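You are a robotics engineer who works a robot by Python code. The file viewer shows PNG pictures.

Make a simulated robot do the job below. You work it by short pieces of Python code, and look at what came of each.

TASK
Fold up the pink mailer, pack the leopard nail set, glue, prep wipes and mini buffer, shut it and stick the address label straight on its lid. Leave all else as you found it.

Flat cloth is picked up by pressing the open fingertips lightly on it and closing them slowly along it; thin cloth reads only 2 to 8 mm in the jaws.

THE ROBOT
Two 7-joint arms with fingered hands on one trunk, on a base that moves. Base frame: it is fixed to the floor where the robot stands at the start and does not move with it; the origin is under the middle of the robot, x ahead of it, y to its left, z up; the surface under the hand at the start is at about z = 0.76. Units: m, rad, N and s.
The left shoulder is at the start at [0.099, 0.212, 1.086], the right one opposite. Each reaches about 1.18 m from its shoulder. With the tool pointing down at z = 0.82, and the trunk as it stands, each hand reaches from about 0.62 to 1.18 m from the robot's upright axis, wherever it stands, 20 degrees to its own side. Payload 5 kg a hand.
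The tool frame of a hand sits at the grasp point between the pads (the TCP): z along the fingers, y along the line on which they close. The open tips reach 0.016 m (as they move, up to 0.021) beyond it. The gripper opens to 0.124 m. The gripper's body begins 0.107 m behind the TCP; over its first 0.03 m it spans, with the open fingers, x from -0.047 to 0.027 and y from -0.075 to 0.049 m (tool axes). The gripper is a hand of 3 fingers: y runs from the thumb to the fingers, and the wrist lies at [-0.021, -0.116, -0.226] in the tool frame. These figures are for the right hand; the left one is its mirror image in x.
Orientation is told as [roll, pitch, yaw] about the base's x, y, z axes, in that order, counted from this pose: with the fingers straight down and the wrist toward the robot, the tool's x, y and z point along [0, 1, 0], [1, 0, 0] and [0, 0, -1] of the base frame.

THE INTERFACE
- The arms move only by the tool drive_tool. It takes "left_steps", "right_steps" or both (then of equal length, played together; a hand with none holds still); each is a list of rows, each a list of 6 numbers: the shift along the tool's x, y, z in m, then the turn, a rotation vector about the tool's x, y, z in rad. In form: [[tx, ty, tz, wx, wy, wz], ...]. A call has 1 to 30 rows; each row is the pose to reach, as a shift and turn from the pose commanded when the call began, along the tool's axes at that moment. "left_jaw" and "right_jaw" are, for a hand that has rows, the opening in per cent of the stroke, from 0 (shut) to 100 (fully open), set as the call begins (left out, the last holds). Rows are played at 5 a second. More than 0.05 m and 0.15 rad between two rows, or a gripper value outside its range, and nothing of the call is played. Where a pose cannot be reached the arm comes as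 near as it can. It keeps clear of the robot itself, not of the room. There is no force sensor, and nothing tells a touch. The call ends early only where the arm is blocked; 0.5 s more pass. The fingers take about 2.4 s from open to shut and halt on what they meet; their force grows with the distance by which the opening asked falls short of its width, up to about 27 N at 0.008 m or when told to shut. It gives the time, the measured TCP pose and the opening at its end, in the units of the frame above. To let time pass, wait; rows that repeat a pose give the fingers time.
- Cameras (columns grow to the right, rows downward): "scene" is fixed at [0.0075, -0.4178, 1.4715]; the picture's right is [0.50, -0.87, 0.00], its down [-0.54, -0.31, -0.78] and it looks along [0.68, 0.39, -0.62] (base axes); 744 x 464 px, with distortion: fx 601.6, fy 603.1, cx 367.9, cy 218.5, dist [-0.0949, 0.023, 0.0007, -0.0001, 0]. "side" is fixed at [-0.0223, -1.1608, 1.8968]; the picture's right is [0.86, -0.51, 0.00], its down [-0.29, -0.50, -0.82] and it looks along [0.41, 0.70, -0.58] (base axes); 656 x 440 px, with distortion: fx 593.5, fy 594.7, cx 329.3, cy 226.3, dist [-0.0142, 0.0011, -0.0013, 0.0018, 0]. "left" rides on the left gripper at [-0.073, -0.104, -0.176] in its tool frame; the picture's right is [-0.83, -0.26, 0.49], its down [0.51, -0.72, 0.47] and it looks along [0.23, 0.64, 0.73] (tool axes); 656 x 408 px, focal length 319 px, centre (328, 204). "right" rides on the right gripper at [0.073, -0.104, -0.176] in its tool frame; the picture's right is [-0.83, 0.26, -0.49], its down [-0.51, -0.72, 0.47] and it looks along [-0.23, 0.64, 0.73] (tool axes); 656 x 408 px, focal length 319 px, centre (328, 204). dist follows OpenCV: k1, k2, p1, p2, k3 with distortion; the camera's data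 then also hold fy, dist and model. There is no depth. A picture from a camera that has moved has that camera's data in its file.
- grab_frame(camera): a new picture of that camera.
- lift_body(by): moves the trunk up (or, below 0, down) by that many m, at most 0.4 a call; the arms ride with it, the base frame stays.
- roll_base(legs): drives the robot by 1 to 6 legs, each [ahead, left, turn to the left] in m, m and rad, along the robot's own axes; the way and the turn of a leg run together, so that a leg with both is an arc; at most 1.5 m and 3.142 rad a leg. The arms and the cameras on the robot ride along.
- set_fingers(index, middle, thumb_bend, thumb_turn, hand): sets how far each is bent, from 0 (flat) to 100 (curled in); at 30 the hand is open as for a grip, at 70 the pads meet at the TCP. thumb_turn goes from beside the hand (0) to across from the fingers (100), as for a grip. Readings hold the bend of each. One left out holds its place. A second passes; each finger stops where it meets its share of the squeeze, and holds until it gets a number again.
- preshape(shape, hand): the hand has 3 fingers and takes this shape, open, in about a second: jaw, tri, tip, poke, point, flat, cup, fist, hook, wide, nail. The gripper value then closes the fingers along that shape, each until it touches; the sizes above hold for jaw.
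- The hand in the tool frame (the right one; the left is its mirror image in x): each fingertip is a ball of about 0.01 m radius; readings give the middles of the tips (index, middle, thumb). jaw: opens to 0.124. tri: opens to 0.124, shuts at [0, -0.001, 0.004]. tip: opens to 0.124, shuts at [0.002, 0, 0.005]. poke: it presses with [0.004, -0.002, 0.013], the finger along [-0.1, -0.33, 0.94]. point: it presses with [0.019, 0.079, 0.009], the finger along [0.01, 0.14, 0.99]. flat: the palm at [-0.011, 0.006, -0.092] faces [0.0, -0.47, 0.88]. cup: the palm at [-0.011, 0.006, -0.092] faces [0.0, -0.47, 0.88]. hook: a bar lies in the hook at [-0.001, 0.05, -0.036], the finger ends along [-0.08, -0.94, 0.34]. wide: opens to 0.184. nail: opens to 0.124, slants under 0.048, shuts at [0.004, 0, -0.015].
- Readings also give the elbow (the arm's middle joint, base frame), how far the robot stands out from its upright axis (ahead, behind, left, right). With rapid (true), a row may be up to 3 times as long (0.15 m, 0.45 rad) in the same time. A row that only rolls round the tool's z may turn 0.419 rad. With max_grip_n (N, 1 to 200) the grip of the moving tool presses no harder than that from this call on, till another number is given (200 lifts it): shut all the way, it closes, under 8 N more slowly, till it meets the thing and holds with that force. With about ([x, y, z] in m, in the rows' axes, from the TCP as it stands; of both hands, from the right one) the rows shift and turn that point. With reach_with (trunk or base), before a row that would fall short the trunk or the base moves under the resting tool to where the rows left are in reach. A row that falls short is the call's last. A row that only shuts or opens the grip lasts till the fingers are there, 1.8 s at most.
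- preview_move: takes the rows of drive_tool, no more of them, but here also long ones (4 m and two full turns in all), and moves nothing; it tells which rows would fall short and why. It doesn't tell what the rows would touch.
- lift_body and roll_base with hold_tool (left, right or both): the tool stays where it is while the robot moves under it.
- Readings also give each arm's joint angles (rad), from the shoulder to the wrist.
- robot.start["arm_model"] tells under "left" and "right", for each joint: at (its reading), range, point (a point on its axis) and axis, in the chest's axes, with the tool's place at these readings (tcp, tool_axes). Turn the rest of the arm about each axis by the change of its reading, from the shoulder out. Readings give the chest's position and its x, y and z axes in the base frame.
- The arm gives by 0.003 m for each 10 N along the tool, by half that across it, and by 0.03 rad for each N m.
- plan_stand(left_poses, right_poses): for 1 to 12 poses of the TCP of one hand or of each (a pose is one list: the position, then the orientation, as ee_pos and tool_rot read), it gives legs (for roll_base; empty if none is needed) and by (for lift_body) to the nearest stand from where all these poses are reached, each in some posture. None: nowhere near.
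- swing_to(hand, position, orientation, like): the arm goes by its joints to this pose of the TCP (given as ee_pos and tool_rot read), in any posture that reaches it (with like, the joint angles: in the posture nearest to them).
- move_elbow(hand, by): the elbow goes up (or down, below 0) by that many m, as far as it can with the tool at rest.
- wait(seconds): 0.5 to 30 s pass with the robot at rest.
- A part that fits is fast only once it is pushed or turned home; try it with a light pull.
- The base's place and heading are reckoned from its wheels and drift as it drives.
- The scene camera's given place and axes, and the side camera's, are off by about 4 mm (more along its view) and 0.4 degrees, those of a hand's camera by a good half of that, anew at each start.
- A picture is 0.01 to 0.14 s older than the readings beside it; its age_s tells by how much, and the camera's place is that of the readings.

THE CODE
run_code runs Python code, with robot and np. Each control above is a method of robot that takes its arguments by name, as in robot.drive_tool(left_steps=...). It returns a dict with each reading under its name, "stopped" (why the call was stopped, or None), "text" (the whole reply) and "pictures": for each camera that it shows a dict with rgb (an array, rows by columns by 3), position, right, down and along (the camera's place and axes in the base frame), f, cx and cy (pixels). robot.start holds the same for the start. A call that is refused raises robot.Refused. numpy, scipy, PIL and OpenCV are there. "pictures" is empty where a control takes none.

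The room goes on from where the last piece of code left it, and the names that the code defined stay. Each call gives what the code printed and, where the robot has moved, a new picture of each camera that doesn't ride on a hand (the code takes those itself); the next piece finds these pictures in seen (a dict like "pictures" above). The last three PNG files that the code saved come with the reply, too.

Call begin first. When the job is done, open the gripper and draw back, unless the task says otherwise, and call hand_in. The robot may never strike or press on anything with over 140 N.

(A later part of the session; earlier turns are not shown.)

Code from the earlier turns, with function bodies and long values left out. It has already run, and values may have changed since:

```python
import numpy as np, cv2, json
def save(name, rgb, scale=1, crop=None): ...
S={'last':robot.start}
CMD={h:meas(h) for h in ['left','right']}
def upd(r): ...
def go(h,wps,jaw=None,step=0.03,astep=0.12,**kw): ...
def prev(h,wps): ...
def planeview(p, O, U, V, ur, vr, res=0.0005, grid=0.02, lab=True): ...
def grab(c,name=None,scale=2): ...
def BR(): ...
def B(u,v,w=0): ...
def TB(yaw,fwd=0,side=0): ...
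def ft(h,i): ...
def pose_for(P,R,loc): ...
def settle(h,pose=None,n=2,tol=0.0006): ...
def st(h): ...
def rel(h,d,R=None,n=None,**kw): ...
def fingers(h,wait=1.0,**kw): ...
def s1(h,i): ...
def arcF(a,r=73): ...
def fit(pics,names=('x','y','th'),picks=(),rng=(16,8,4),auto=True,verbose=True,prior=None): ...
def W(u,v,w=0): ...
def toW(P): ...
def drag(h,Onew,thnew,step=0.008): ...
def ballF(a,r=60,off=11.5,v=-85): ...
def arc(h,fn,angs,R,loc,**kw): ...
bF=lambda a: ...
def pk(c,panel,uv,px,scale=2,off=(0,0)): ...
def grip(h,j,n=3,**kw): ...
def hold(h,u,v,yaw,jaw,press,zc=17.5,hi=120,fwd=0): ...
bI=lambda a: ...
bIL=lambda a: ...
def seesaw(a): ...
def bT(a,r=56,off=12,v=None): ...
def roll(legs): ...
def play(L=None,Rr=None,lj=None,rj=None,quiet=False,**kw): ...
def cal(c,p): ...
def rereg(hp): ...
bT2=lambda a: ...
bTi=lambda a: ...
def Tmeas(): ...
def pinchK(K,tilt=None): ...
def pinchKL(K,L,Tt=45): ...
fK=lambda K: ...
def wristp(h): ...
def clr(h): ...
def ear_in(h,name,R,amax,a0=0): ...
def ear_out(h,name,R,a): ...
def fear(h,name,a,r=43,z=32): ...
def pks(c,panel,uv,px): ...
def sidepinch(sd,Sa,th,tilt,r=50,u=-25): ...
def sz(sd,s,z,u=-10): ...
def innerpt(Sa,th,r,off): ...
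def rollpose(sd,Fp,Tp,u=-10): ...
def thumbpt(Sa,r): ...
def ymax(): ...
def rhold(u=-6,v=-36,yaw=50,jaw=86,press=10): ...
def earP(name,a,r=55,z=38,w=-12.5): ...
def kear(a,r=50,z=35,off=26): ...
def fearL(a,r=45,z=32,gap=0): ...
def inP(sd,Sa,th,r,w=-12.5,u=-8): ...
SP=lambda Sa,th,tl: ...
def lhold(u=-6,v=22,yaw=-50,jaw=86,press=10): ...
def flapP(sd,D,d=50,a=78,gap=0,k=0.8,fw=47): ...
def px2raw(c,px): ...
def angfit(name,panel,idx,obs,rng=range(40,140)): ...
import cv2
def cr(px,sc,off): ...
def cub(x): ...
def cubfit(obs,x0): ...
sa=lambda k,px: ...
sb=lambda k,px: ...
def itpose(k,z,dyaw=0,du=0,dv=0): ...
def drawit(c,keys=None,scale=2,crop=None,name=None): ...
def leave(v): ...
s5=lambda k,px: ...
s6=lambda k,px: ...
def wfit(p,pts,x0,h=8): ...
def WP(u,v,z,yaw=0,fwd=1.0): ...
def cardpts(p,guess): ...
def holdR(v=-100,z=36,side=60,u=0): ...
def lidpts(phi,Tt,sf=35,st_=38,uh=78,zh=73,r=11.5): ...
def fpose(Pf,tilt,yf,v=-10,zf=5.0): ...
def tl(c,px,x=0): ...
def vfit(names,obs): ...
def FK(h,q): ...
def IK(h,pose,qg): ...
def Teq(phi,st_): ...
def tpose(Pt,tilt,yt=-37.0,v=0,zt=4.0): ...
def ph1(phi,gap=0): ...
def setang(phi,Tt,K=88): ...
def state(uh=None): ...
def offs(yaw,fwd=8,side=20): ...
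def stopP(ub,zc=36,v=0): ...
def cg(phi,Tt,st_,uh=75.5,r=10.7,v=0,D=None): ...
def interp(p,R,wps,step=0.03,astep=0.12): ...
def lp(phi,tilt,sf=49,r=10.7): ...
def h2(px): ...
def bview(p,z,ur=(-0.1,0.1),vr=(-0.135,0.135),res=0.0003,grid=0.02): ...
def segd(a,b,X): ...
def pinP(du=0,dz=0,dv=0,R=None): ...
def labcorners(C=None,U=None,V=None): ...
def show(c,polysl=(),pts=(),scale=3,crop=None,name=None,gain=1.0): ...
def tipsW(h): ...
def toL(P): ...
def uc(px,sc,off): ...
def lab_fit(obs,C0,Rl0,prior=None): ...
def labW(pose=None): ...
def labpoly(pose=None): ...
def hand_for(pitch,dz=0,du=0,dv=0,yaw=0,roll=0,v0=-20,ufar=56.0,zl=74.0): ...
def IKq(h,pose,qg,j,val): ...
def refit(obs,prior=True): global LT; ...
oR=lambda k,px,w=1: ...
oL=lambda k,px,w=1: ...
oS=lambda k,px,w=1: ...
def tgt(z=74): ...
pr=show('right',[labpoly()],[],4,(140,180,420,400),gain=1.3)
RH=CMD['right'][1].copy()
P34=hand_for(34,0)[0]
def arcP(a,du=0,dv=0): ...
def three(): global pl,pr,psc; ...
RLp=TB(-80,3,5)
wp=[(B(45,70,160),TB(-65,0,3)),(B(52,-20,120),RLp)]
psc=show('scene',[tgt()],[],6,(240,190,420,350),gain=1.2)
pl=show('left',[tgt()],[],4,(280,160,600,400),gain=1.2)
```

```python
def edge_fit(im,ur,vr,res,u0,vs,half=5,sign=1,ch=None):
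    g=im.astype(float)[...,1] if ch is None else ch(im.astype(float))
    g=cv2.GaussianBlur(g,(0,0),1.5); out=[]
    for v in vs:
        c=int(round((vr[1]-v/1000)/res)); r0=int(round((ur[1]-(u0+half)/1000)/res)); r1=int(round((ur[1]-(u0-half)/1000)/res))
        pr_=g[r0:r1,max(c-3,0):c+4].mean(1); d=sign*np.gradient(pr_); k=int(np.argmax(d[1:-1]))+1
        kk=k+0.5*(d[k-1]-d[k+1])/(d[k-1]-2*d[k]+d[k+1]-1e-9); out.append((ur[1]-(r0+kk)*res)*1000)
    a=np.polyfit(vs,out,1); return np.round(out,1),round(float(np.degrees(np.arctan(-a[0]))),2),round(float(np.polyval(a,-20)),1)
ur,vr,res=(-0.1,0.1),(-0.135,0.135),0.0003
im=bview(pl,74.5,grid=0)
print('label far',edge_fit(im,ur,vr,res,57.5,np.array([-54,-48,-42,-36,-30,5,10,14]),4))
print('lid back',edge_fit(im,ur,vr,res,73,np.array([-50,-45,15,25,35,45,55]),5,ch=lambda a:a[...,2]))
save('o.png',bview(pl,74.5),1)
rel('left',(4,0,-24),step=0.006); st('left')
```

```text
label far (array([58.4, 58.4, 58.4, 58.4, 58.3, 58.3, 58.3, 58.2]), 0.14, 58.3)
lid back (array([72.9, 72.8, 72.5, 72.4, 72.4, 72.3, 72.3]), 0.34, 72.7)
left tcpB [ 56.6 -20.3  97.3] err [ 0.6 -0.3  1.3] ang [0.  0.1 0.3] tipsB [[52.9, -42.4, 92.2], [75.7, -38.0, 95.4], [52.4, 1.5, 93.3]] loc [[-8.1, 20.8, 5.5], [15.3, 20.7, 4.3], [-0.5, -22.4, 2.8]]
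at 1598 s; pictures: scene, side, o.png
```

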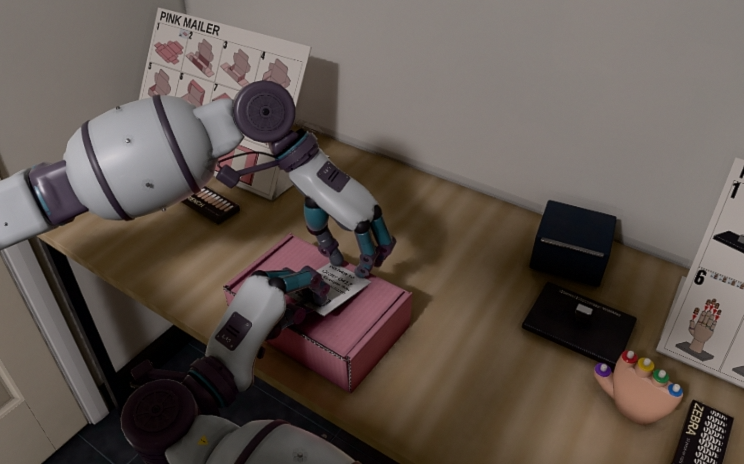

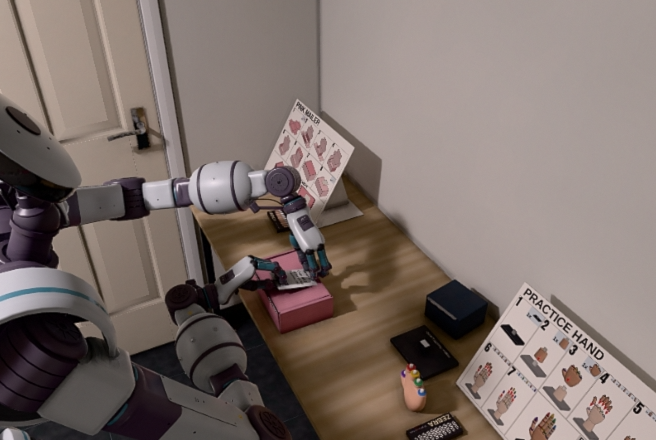

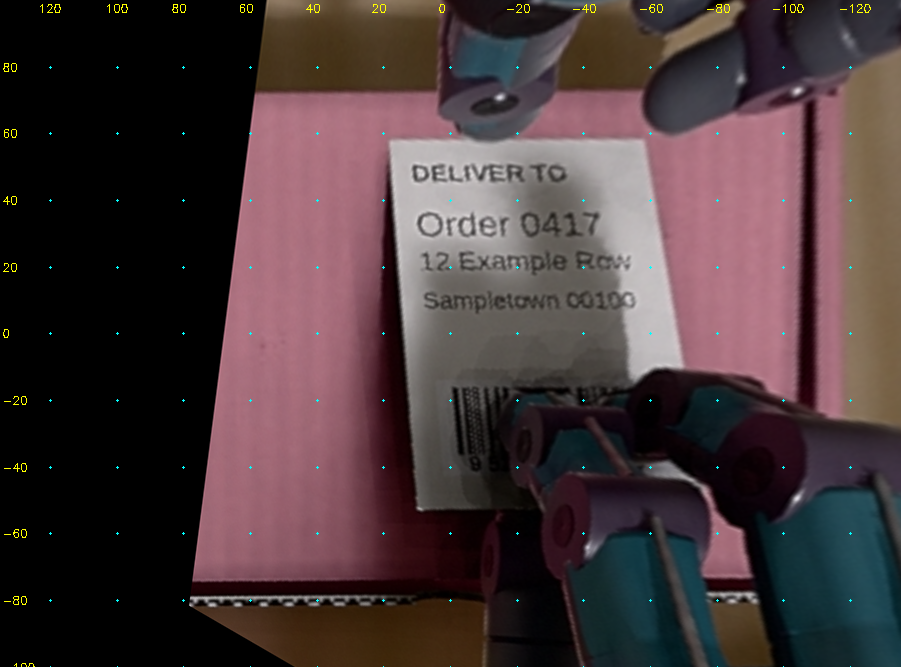

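```python
for d in (-3,-1.5,-1.5,-1.5):
    rel('left',(0,0,d),step=0.003); st('left')
st('right')
psc=show('scene',[tgt()],[],8,(260,230,400,340),gain=1.2)
pl=show('left',[tgt()],[],4,(280,130,600,370),gain=1.2)
pr=show('right',[tgt()],[],4,(140,180,420,400),gain=1.3)
```

```text
left tcpB [ 55.6 -18.5  94.9] err [-0.4  1.5  1.9] ang [0.  0.  0.3] tipsB [[51.9, -40.6, 89.8], [74.7, -36.2, 93.0], [52.2, 3.4, 91.2]] loc [[-8.1, 20.8, 5.5], [15.3, 20.7, 4.3], [0.3, -22.3, 2.6]]
left tcpB [ 55.4 -18.4  95.1] err [-0.6  1.6  3.6] ang [0.2 0.  0.4] tipsB [[51.7, -40.5, 89.9], [74.5, -36.0, 93.2], [51.8, 3.4, 89.9]] loc [[-8.1, 20.8, 5.5], [15.3, 20.7, 4.3], [0.0, -22.3, 4.1]]
left tcpB [ 55.4 -18.4  95.1] err [-0.6  1.6  5.1] ang [0.2 0.  0.4] tipsB [[51.7, -40.5, 89.9], [74.5, -36.0, 93.2], [51.8, 3.4, 89.9]] loc [[-8.1, 20.8, 5.5], [15.3, 20.7, 4.3], [0.0, -22.3, 4.1]]
left tcpB [ 55.2 -18.4  94.7] err [-0.8  1.6  6.2] ang [ 0.4 -0.   0.4] tipsB [[51.5, -40.5, 89.5], [74.3, -36.1, 92.7], [51.1, 3.4, 90.4]] loc [[-8.1, 20.8, 5.5], [15.3, 20.7, 4.3], [-0.4, -22.4, 3.3]]
right tcpB [-41.5 -19.8  97.4] err [-1.4  1.1 -0.8] ang [ 0.2 -0.1  0.1] tipsB [[-33.1, -11.6, 103.2], [-33.8, -35.3, 104.8], [-42.3, -19.6, 89.1]] loc [[8.6, 9.0, 3.9], [-15.1, 10.7, 3.7], [0.1, -7.6, 3.5]]
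at 1599 s; pictures: scene, side, v_scene.png, v_left.png, v_right.png
```

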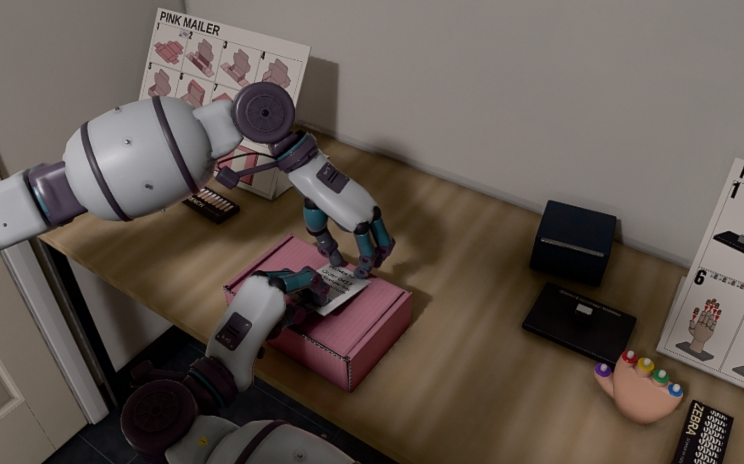

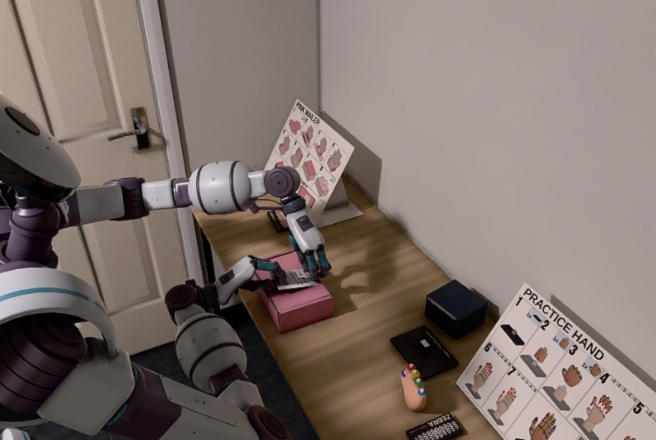

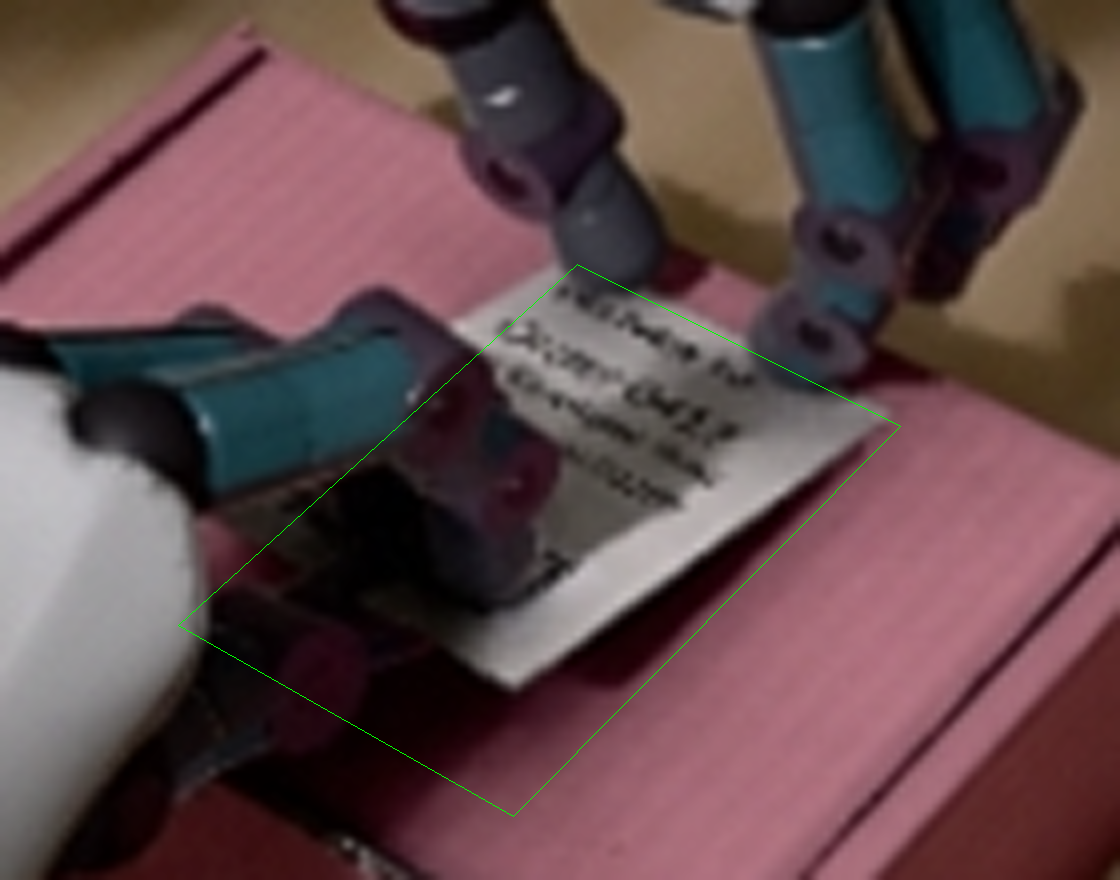

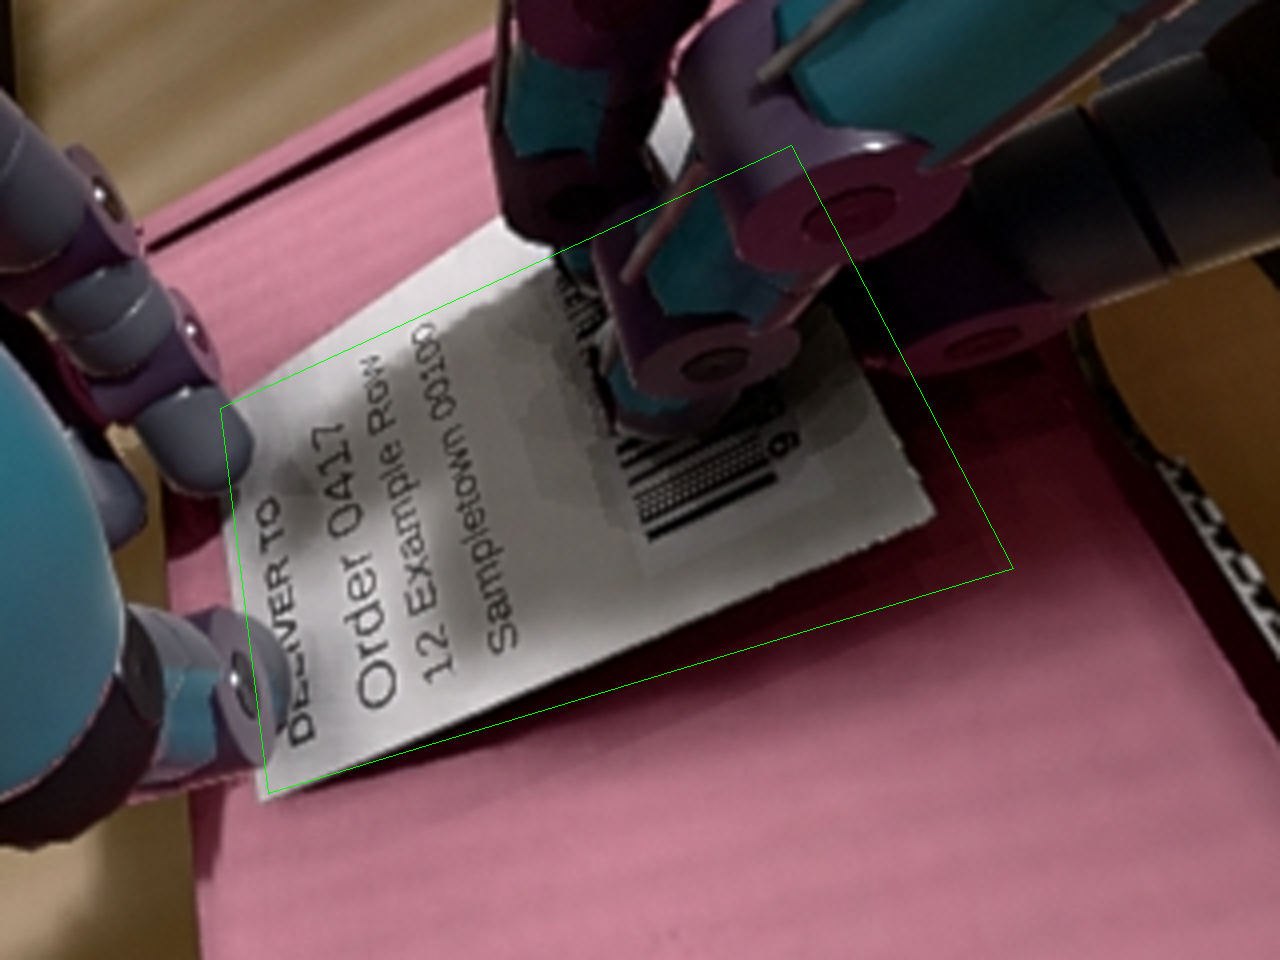

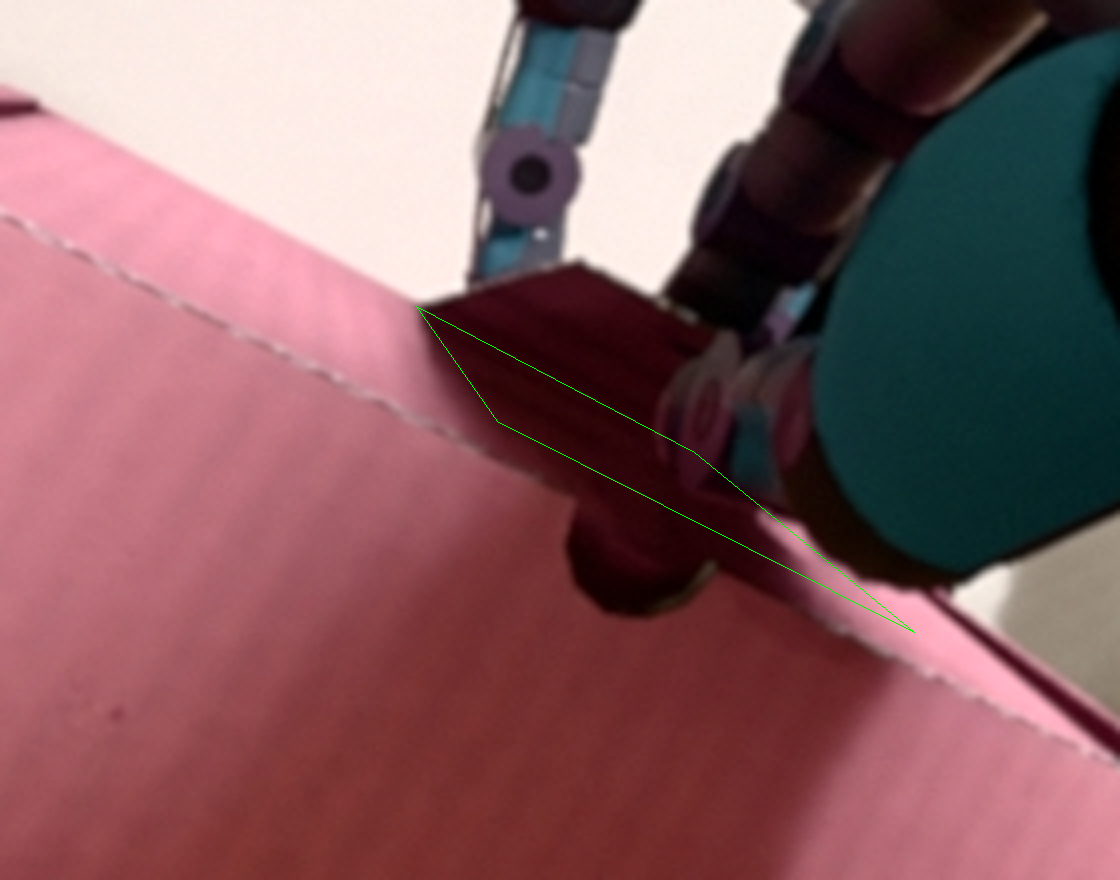

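```python
rel('left',(0,0,1.5),step=0.003); st('left')
print(S['last']['right_bend'])
tb=S['last']['right_bend'][2]
upd(robot.set_fingers(index=55,middle=55,thumb_bend=min(tb,71),hand='right'))
print(S['last']['right_bend']); st('right'); st('left')
pl=show('left',[tgt()],[],4,(280,130,600,370),gain=1.2)
pr=show('right',[tgt()],[],4,(140,180,420,400),gain=1.3)
```

```text
left tcpB [ 55.1 -18.6  94.9] err [-0.9  1.4  4.9] ang [ 0.4 -0.1  0.3] tipsB [[51.4, -40.7, 89.7], [74.2, -36.3, 92.9], [52.8, 2.7, 89.6]] loc [[-8.1, 20.8, 5.5], [15.3, 20.7, 4.3], [1.1, -21.6, 4.4]]
[70.0, 70.0, 70.0, 100.0]
[65.0, 64.0, 72.0, 100.0]
right tcpB [-40.2 -20.5  98.1] err [-0.1  0.3 -0.1] ang [ 0.2  0.1 -0. ] tipsB [[-26.6, -13.2, 111.2], [-27.8, -36.7, 113.5], [-41.0, -20.2, 90.7]] loc [[8.1, 18.0, 4.7], [-15.4, 20.0, 3.8], [0.3, -6.8, 3.1]]
left tcpB [ 55.5 -18.9  95.2] err [-0.5  1.1  5.2] ang [ 0.4 -0.1  0.3] tipsB [[51.8, -40.9, 90.0], [74.5, -36.6, 93.2], [53.1, 2.4, 89.9]] loc [[-8.1, 20.8, 5.5], [15.3, 20.7, 4.3], [1.1, -21.6, 4.4]]
at 1601 s; pictures: scene, side, v_left.png, v_right.png
```

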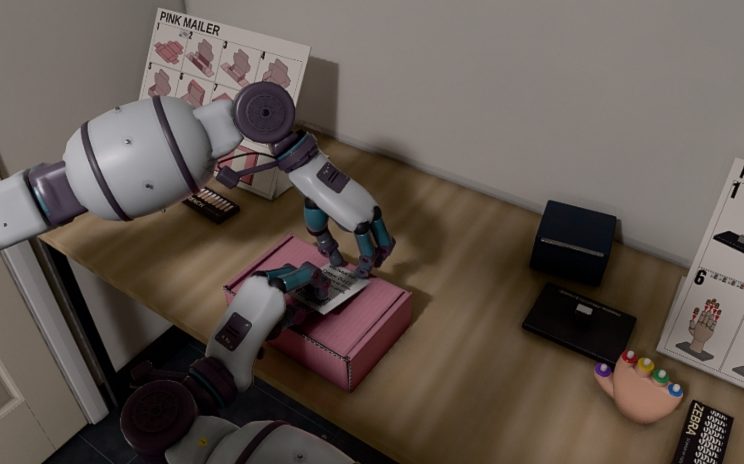

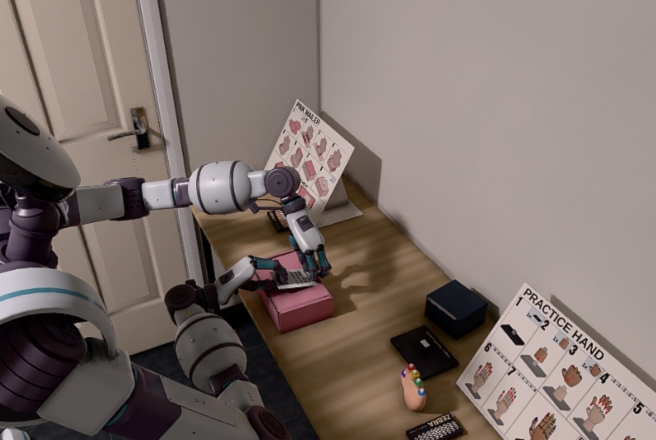

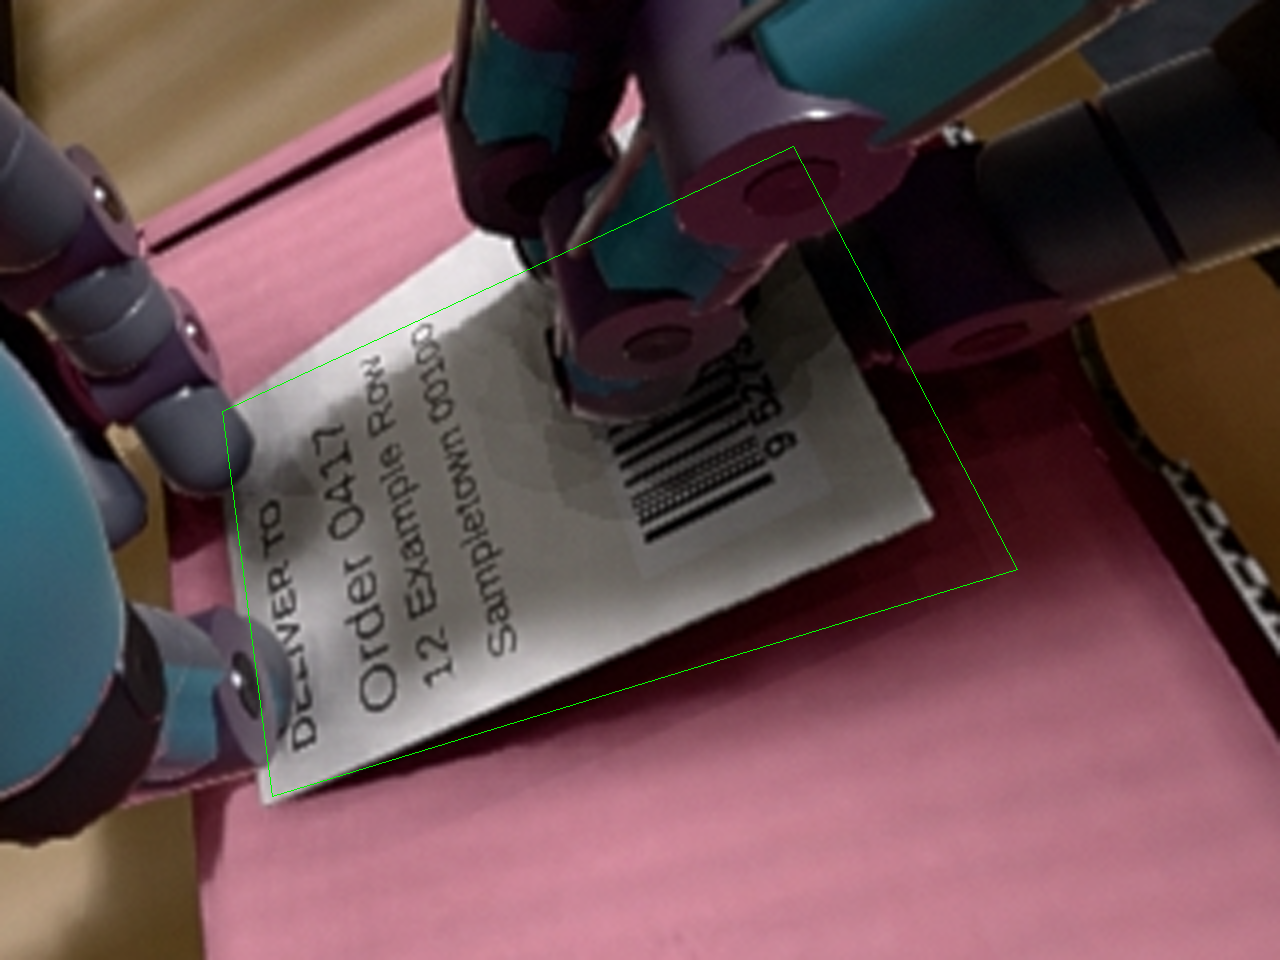

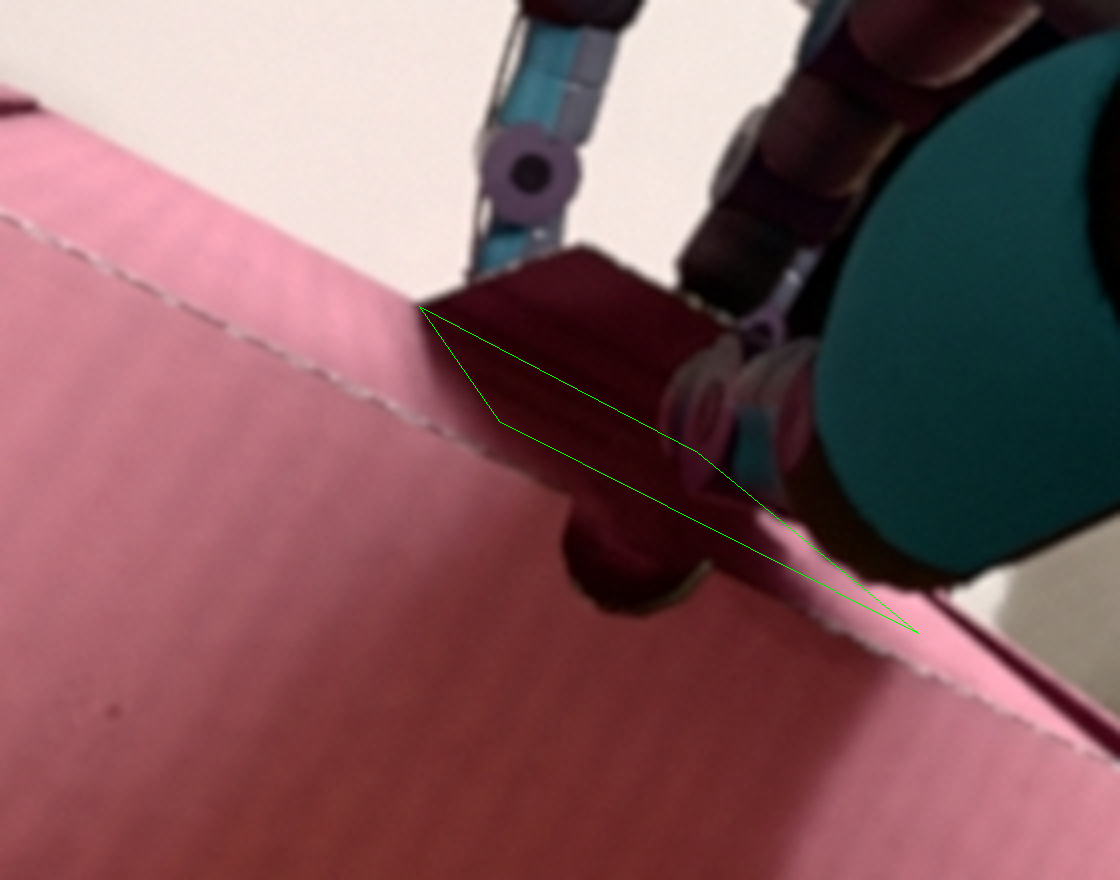

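```python
upd(robot.set_fingers(index=55,middle=55,hand='right')); print(S['last']['right_bend'])
rel('right',(-18,0,-1),step=0.003); st('right'); st('left')
pl=show('left',[tgt()],[],4,(280,130,600,370),gain=1.2,name='a')
rel('right',(-20,0,0),step=0.003); st('right'); st('left')
pl=show('left',[tgt()],[],4,(280,130,600,370),gain=1.2)
pr=show('right',[tgt()],[],4,(140,180,420,400),gain=1.3)
```

```text
[56.0, 55.0, 72.0, 100.0]
right tcpB [-58.1 -19.6  98.4] err [0.  1.3 1.2] ang [-0.2 -0.1 -0. ] tipsB [[-36.6, -11.2, 124.3], [-38.1, -35.4, 124.8], [-63.5, -22.1, 84.9]] loc [[9.4, 33.0, 5.1], [-14.8, 33.2, 4.9], [-2.7, -14.3, 2.3]]
left tcpB [ 56.  -18.7  94.5] err [-0.   1.3  4.5] ang [ 0.4 -0.1  0.3] tipsB [[52.2, -40.8, 89.3], [75.0, -36.4, 92.5], [51.5, 2.9, 89.3]] loc [[-8.1, 20.8, 5.5], [15.3, 20.7, 4.3], [-0.9, -22.3, 4.1]]
right tcpB [-77.  -20.1  98.6] err [1.1 0.8 1.4] ang [-0.2 -0.1 -0. ] tipsB [[-55.5, -11.7, 124.5], [-57.0, -35.9, 125.0], [-79.2, -20.3, 88.2]] loc [[9.4, 33.0, 5.1], [-14.8, 33.2, 4.9], [-0.3, -10.1, 3.4]]
left tcpB [ 54.7 -17.2  91.7] err [-1.3  2.8  1.7] ang [0.3 0.2 0.3] tipsB [[51.0, -39.3, 86.5], [73.8, -34.9, 89.7], [50.6, 6.2, 86.6]] loc [[-8.1, 20.8, 5.5], [15.3, 20.7, 4.3], [-0.2, -24.0, 4.0]]
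at 1607 s; pictures: scene, side, a.png, v_left.png, v_right.png
```

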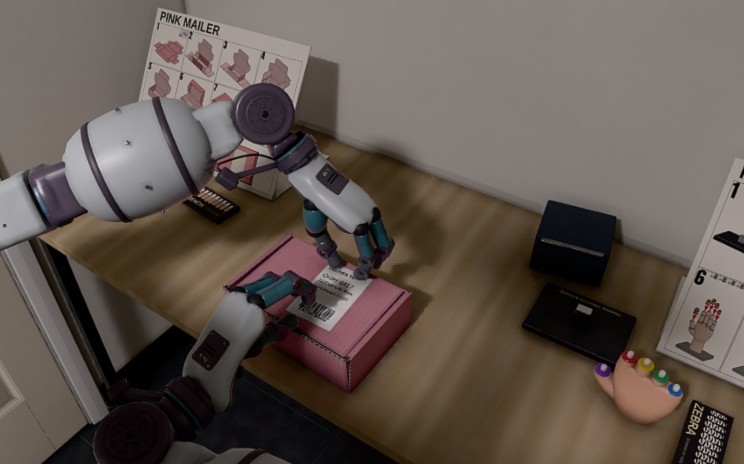

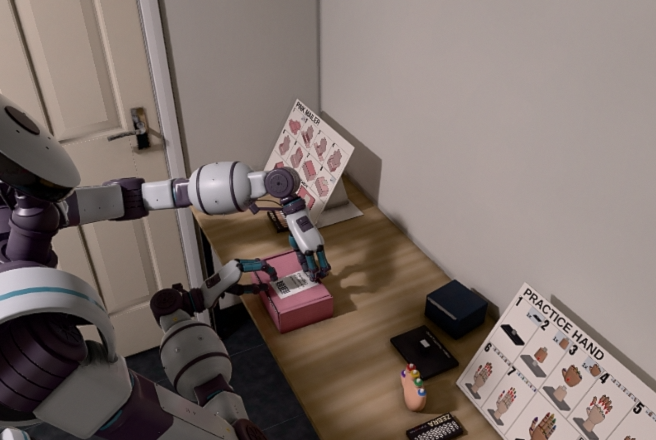

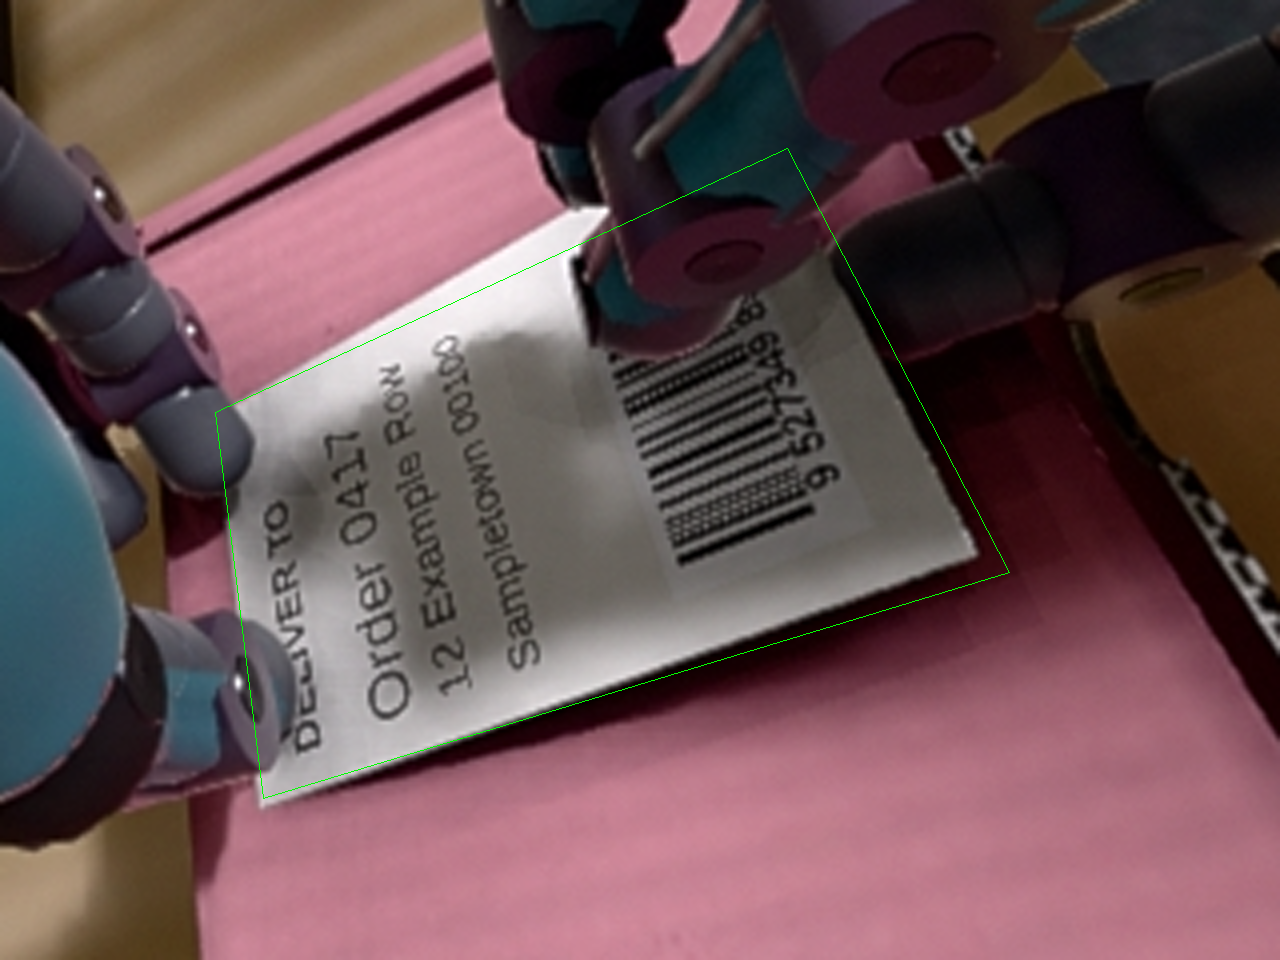

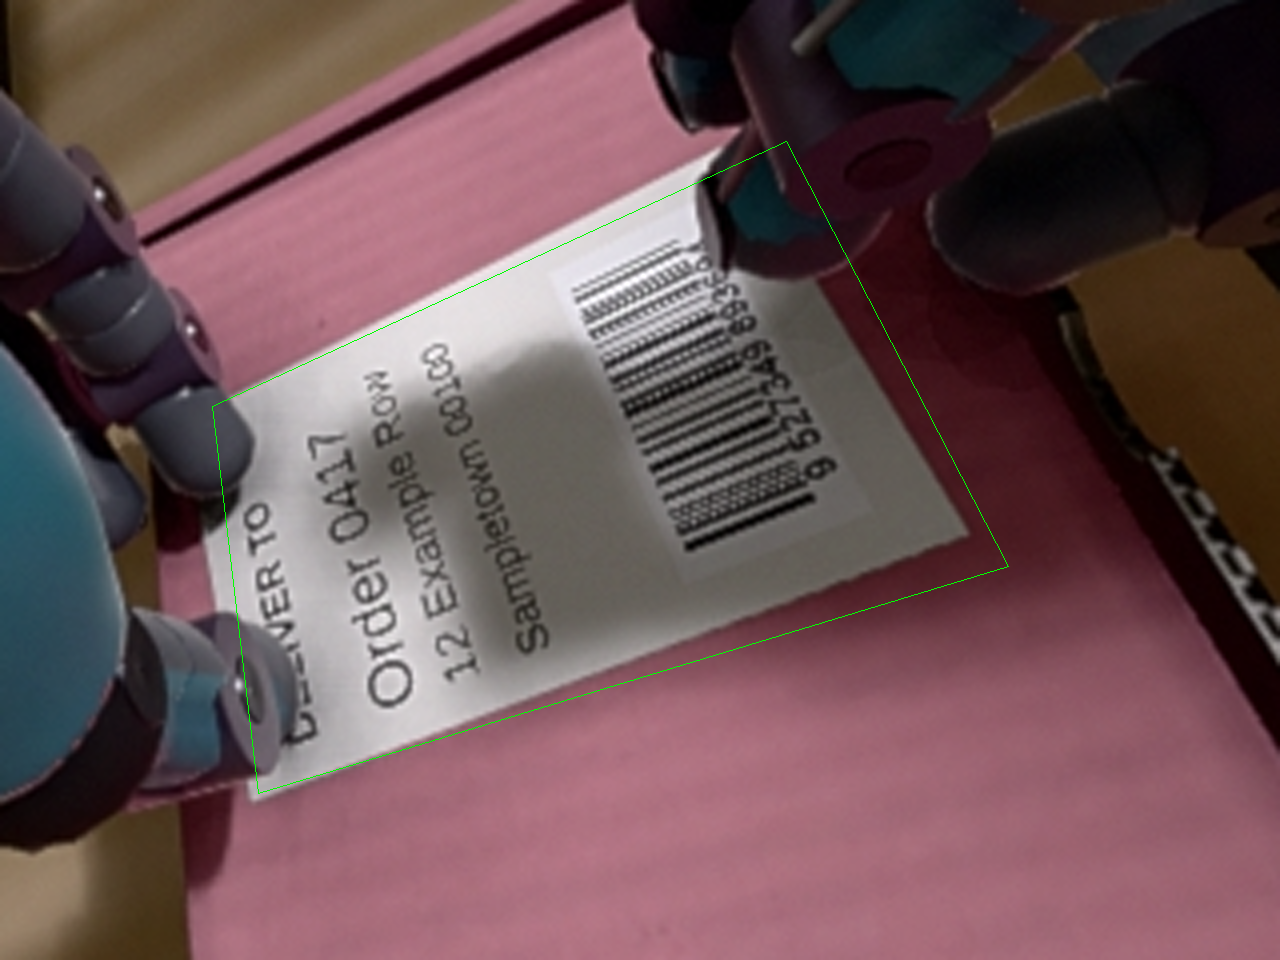

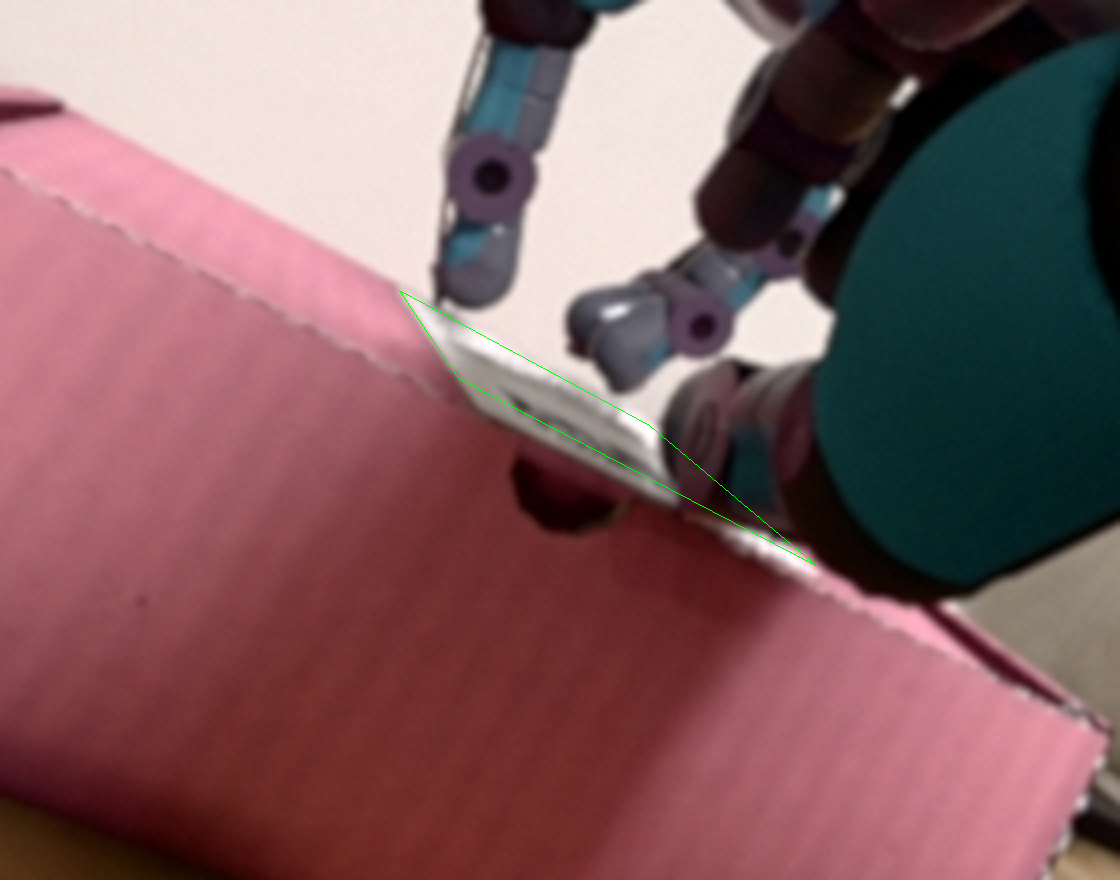

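```python
rel('right',(-25,0,25),step=0.01)
go('right',(B(-110,-130,190),TB(0,40)),step=0.025,astep=0.08)
pl=grab('left','left',0); psc=grab('scene','scene',0); pr=grab('right','right',2)
def lview(p,zb=74.3,zf=71.0,ur=(-0.1,0.1),vr=(-0.135,0.135),res=0.0003,grid=0.02):
    O=B(0,0,(zb+zf)/2); U=B(74,0,zb)-B(-74,0,zf); U/=np.linalg.norm(U)
    return planeview(p,O,U,BR()[:,1],ur,vr,res,grid)
save('o.png',np.vstack([lview(pl),lview(psc)]),1)
```

```text
right pos [ 0.3936 -0.1483  0.951 ] rpy [ -0.2 -40.   -5.1] err mm [0.1 2.1 0.2] ang [-0.2  0.   0.3] gap 0.0283 q [0.918, 0.279, -1.155, 2.363, -0.768, -1.74, 0.969]
at 1610 s; pictures: scene, side, right.png, o.png
```

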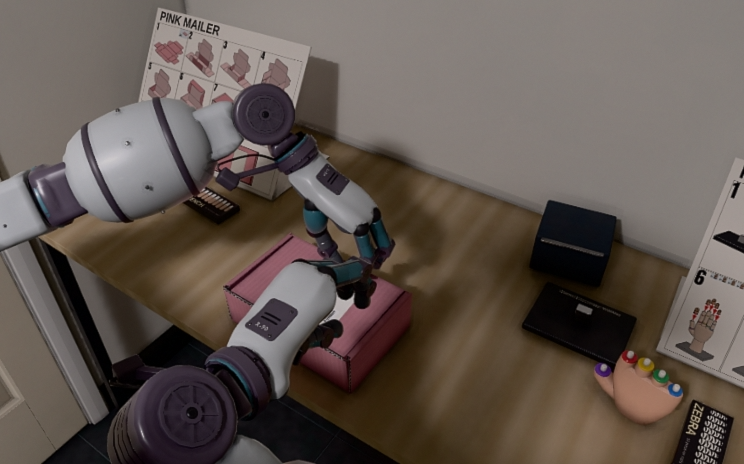

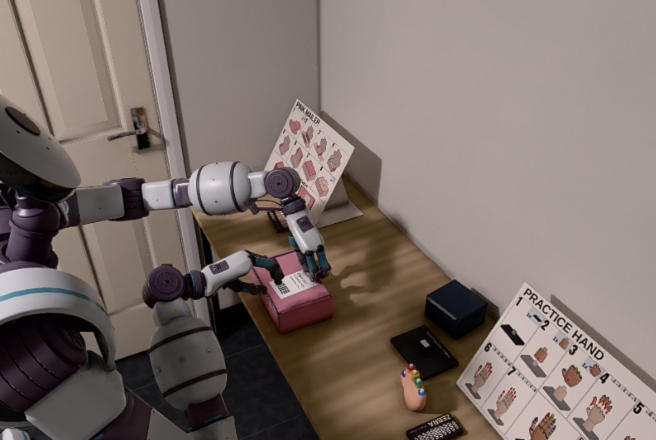

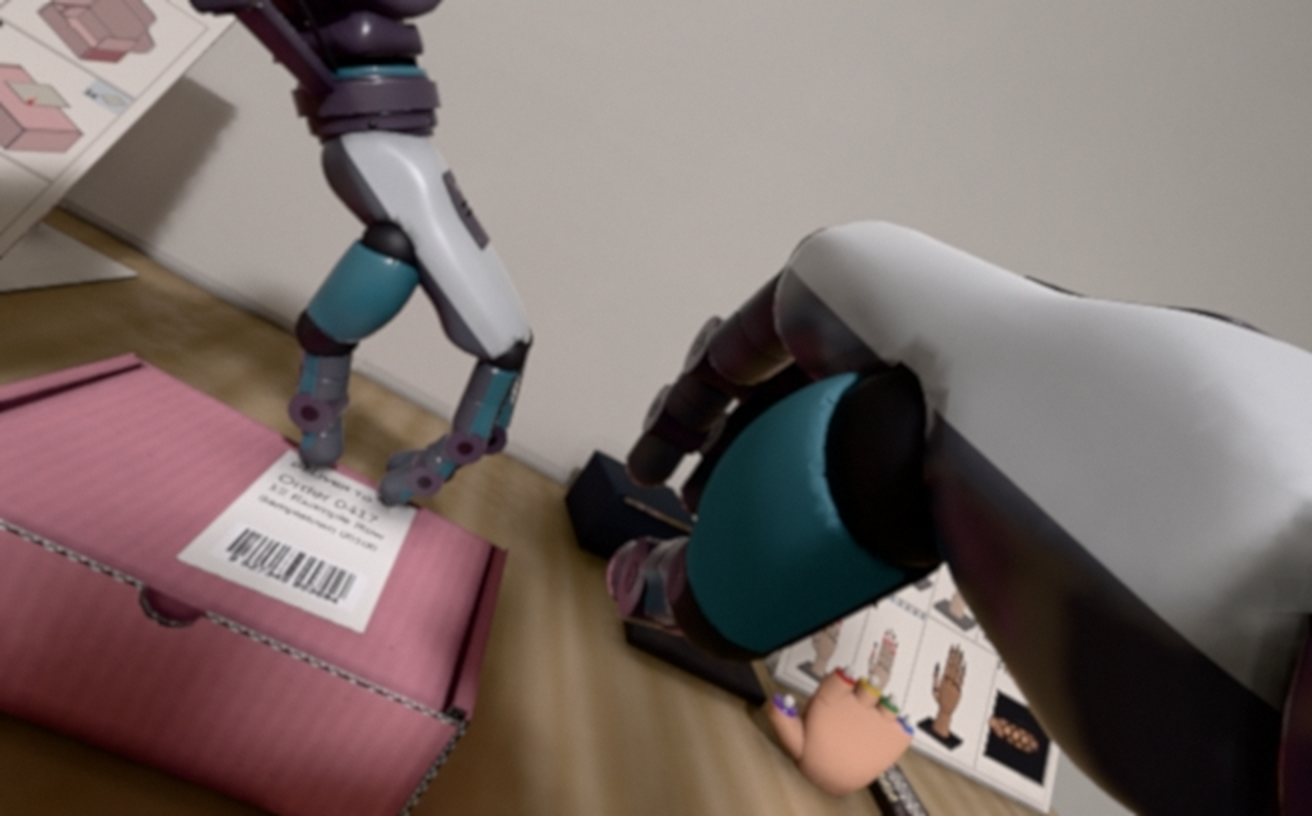

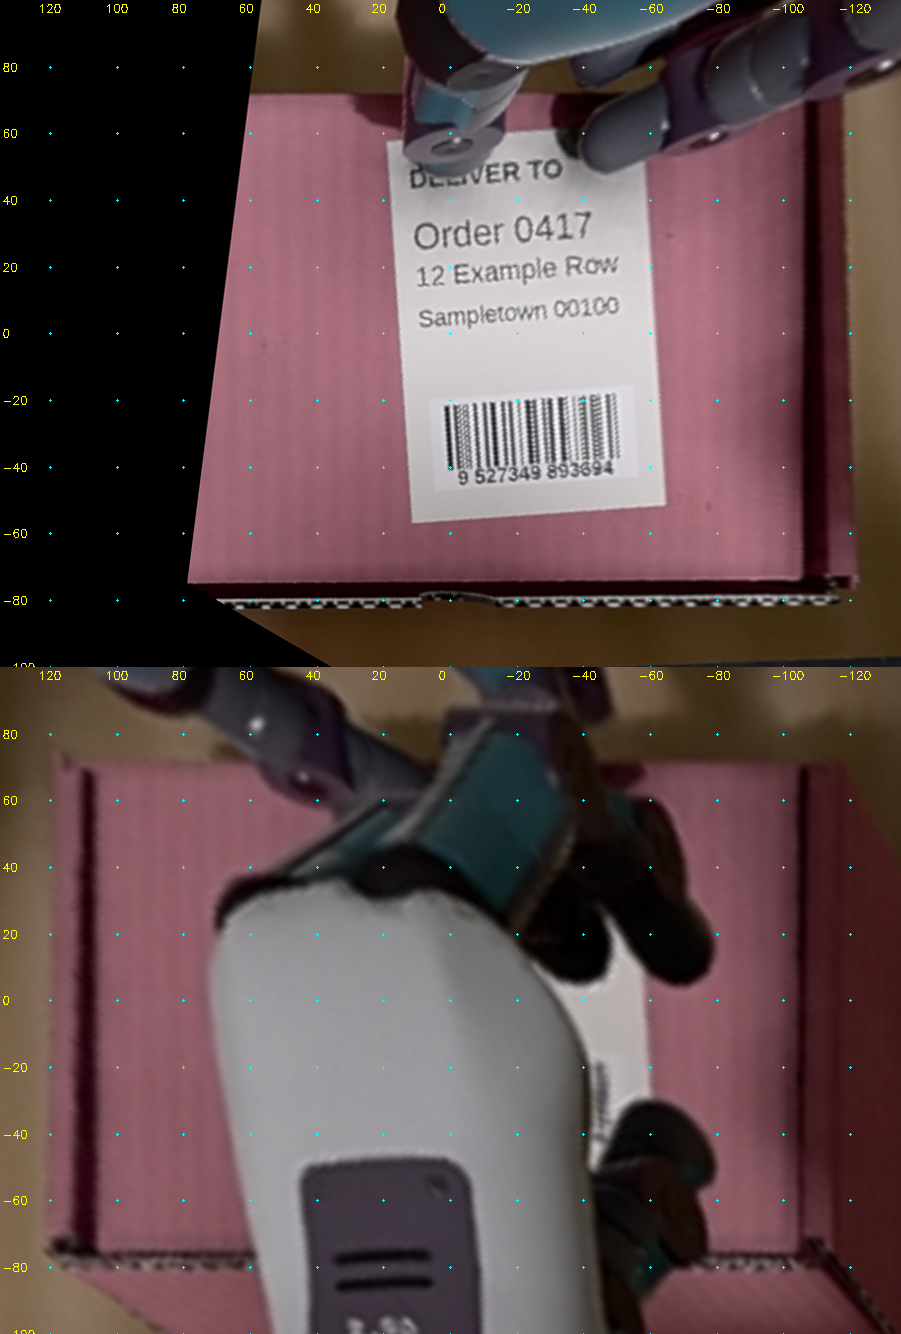

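```python
def vedge(im,ur,vr,res,v0f,us,half=8,sign=1,ch=1):
    g=cv2.GaussianBlur(im.astype(float)[...,ch],(0,0),1.5); out=[]
    for u in us:
        r=int(round((ur[1]-u/1000)/res)); v0=v0f(u); c0=int(round((vr[1]-(v0+half)/1000)/res)); c1=int(round((vr[1]-(v0-half)/1000)/res))
        pr_=g[r-3:r+4,c0:c1].mean(0); d=sign*np.gradient(pr_); k=int(np.argmax(d[1:-1]))+1
        kk=k+0.5*(d[k-1]-d[k+1])/(d[k-1]-2*d[k]+d[k+1]-1e-9); out.append((vr[1]-(c0+kk)*res)*1000)
    a=np.polyfit(us,out,1); return np.round(out,1),round(float(np.degrees(np.arctan(a[0]))),2),round(float(np.polyval(a,0)),2)
def labang(p=None,sv=False):
    p=p or grab('left','left',0); im=lview(p,grid=0)
    a=vedge(im,ur,vr,res,lambda u:18.5,np.arange(-50,45,10),half=8.5)
    f=edge_fit(im,ur,vr,res,-74.5,np.array([70,60,50,40,30,20]),3,sign=-1,ch=lambda a:a[...,0])
    print('label left edge: angle',a[1],'v@0',a[2],a[0],'| lid front',f[1],f[2])
    if sv: save('o.png',lview(p),1)
    return a[1]
labang(pl)
RD=TB(0,38)
def fingP(u,v,z,R=None,loc=(-0.0035,0.0435,0.005)):
    R=RD if R is None else R
    return (B(u,v,z)-R@np.array(loc),R)
wp=[(B(-100,-60,170),TB(0,38)),fingP(-42,-30,110)]
print(prev('right',wp+[fingP(-42,-30,82)]))
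go('right',wp[0],jaw=55,step=0.02,max_grip_n=3)
grip('right',55,n=4)
go('right',wp[1],step=0.015); st('right')
pl=show('left',[],[],3,(280,60,656,400),gain=1.2)
```

```text
label left edge: angle 3.8 v@0 15.29 [11.9 12.6 13.3 14.  14.6 15.3 16.  16.6 17.3 17.9] | lid front 0.36 -74.3
every row is in reach
right fingertips at the last pose, as now bent (base frame): [[0.464, -0.043, 0.837], [0.462, -0.067, 0.837], [0.428, -0.049, 0.812]]
right pos [ 0.4108 -0.0791  0.9335] rpy [  0.1 -38.4  -5.5] err mm [0.6 2.5 2.7] ang [ 0.  -0.4  0. ] gap 0.0661 q [0.932, 0.14, -1.175, 2.204, -0.789, -1.73, 0.981]
right gap 0.0661 loc [[9.1, 43.2, 5.5], [-16.0, 43.3, 5.6], [0.0, -45.5, 3.2]]
right pos [ 0.4348 -0.0502  0.8488] rpy [ -0.3 -37.9  -5.3] err mm [0.8 0.1 0.8] ang [-0.3  0.1 -0. ] gap 0.0663 q [0.901, 0.138, -1.215, 2.012, -0.815, -1.611, 1.138]
right tcpB [-78.5 -26.3  88. ] err [0.8 0.2 0.8] ang [-0.3  0.1 -0. ] tipsB [[-41.1, -17.2, 110.2], [-41.0, -42.3, 110.3], [-112.5, -26.5, 57.5]] loc [[9.1, 43.2, 5.5], [-16.0, 43.3, 5.6], [0.0, -45.5, 3.2]]
at 1614 s; pictures: scene, side, v_left.png
```

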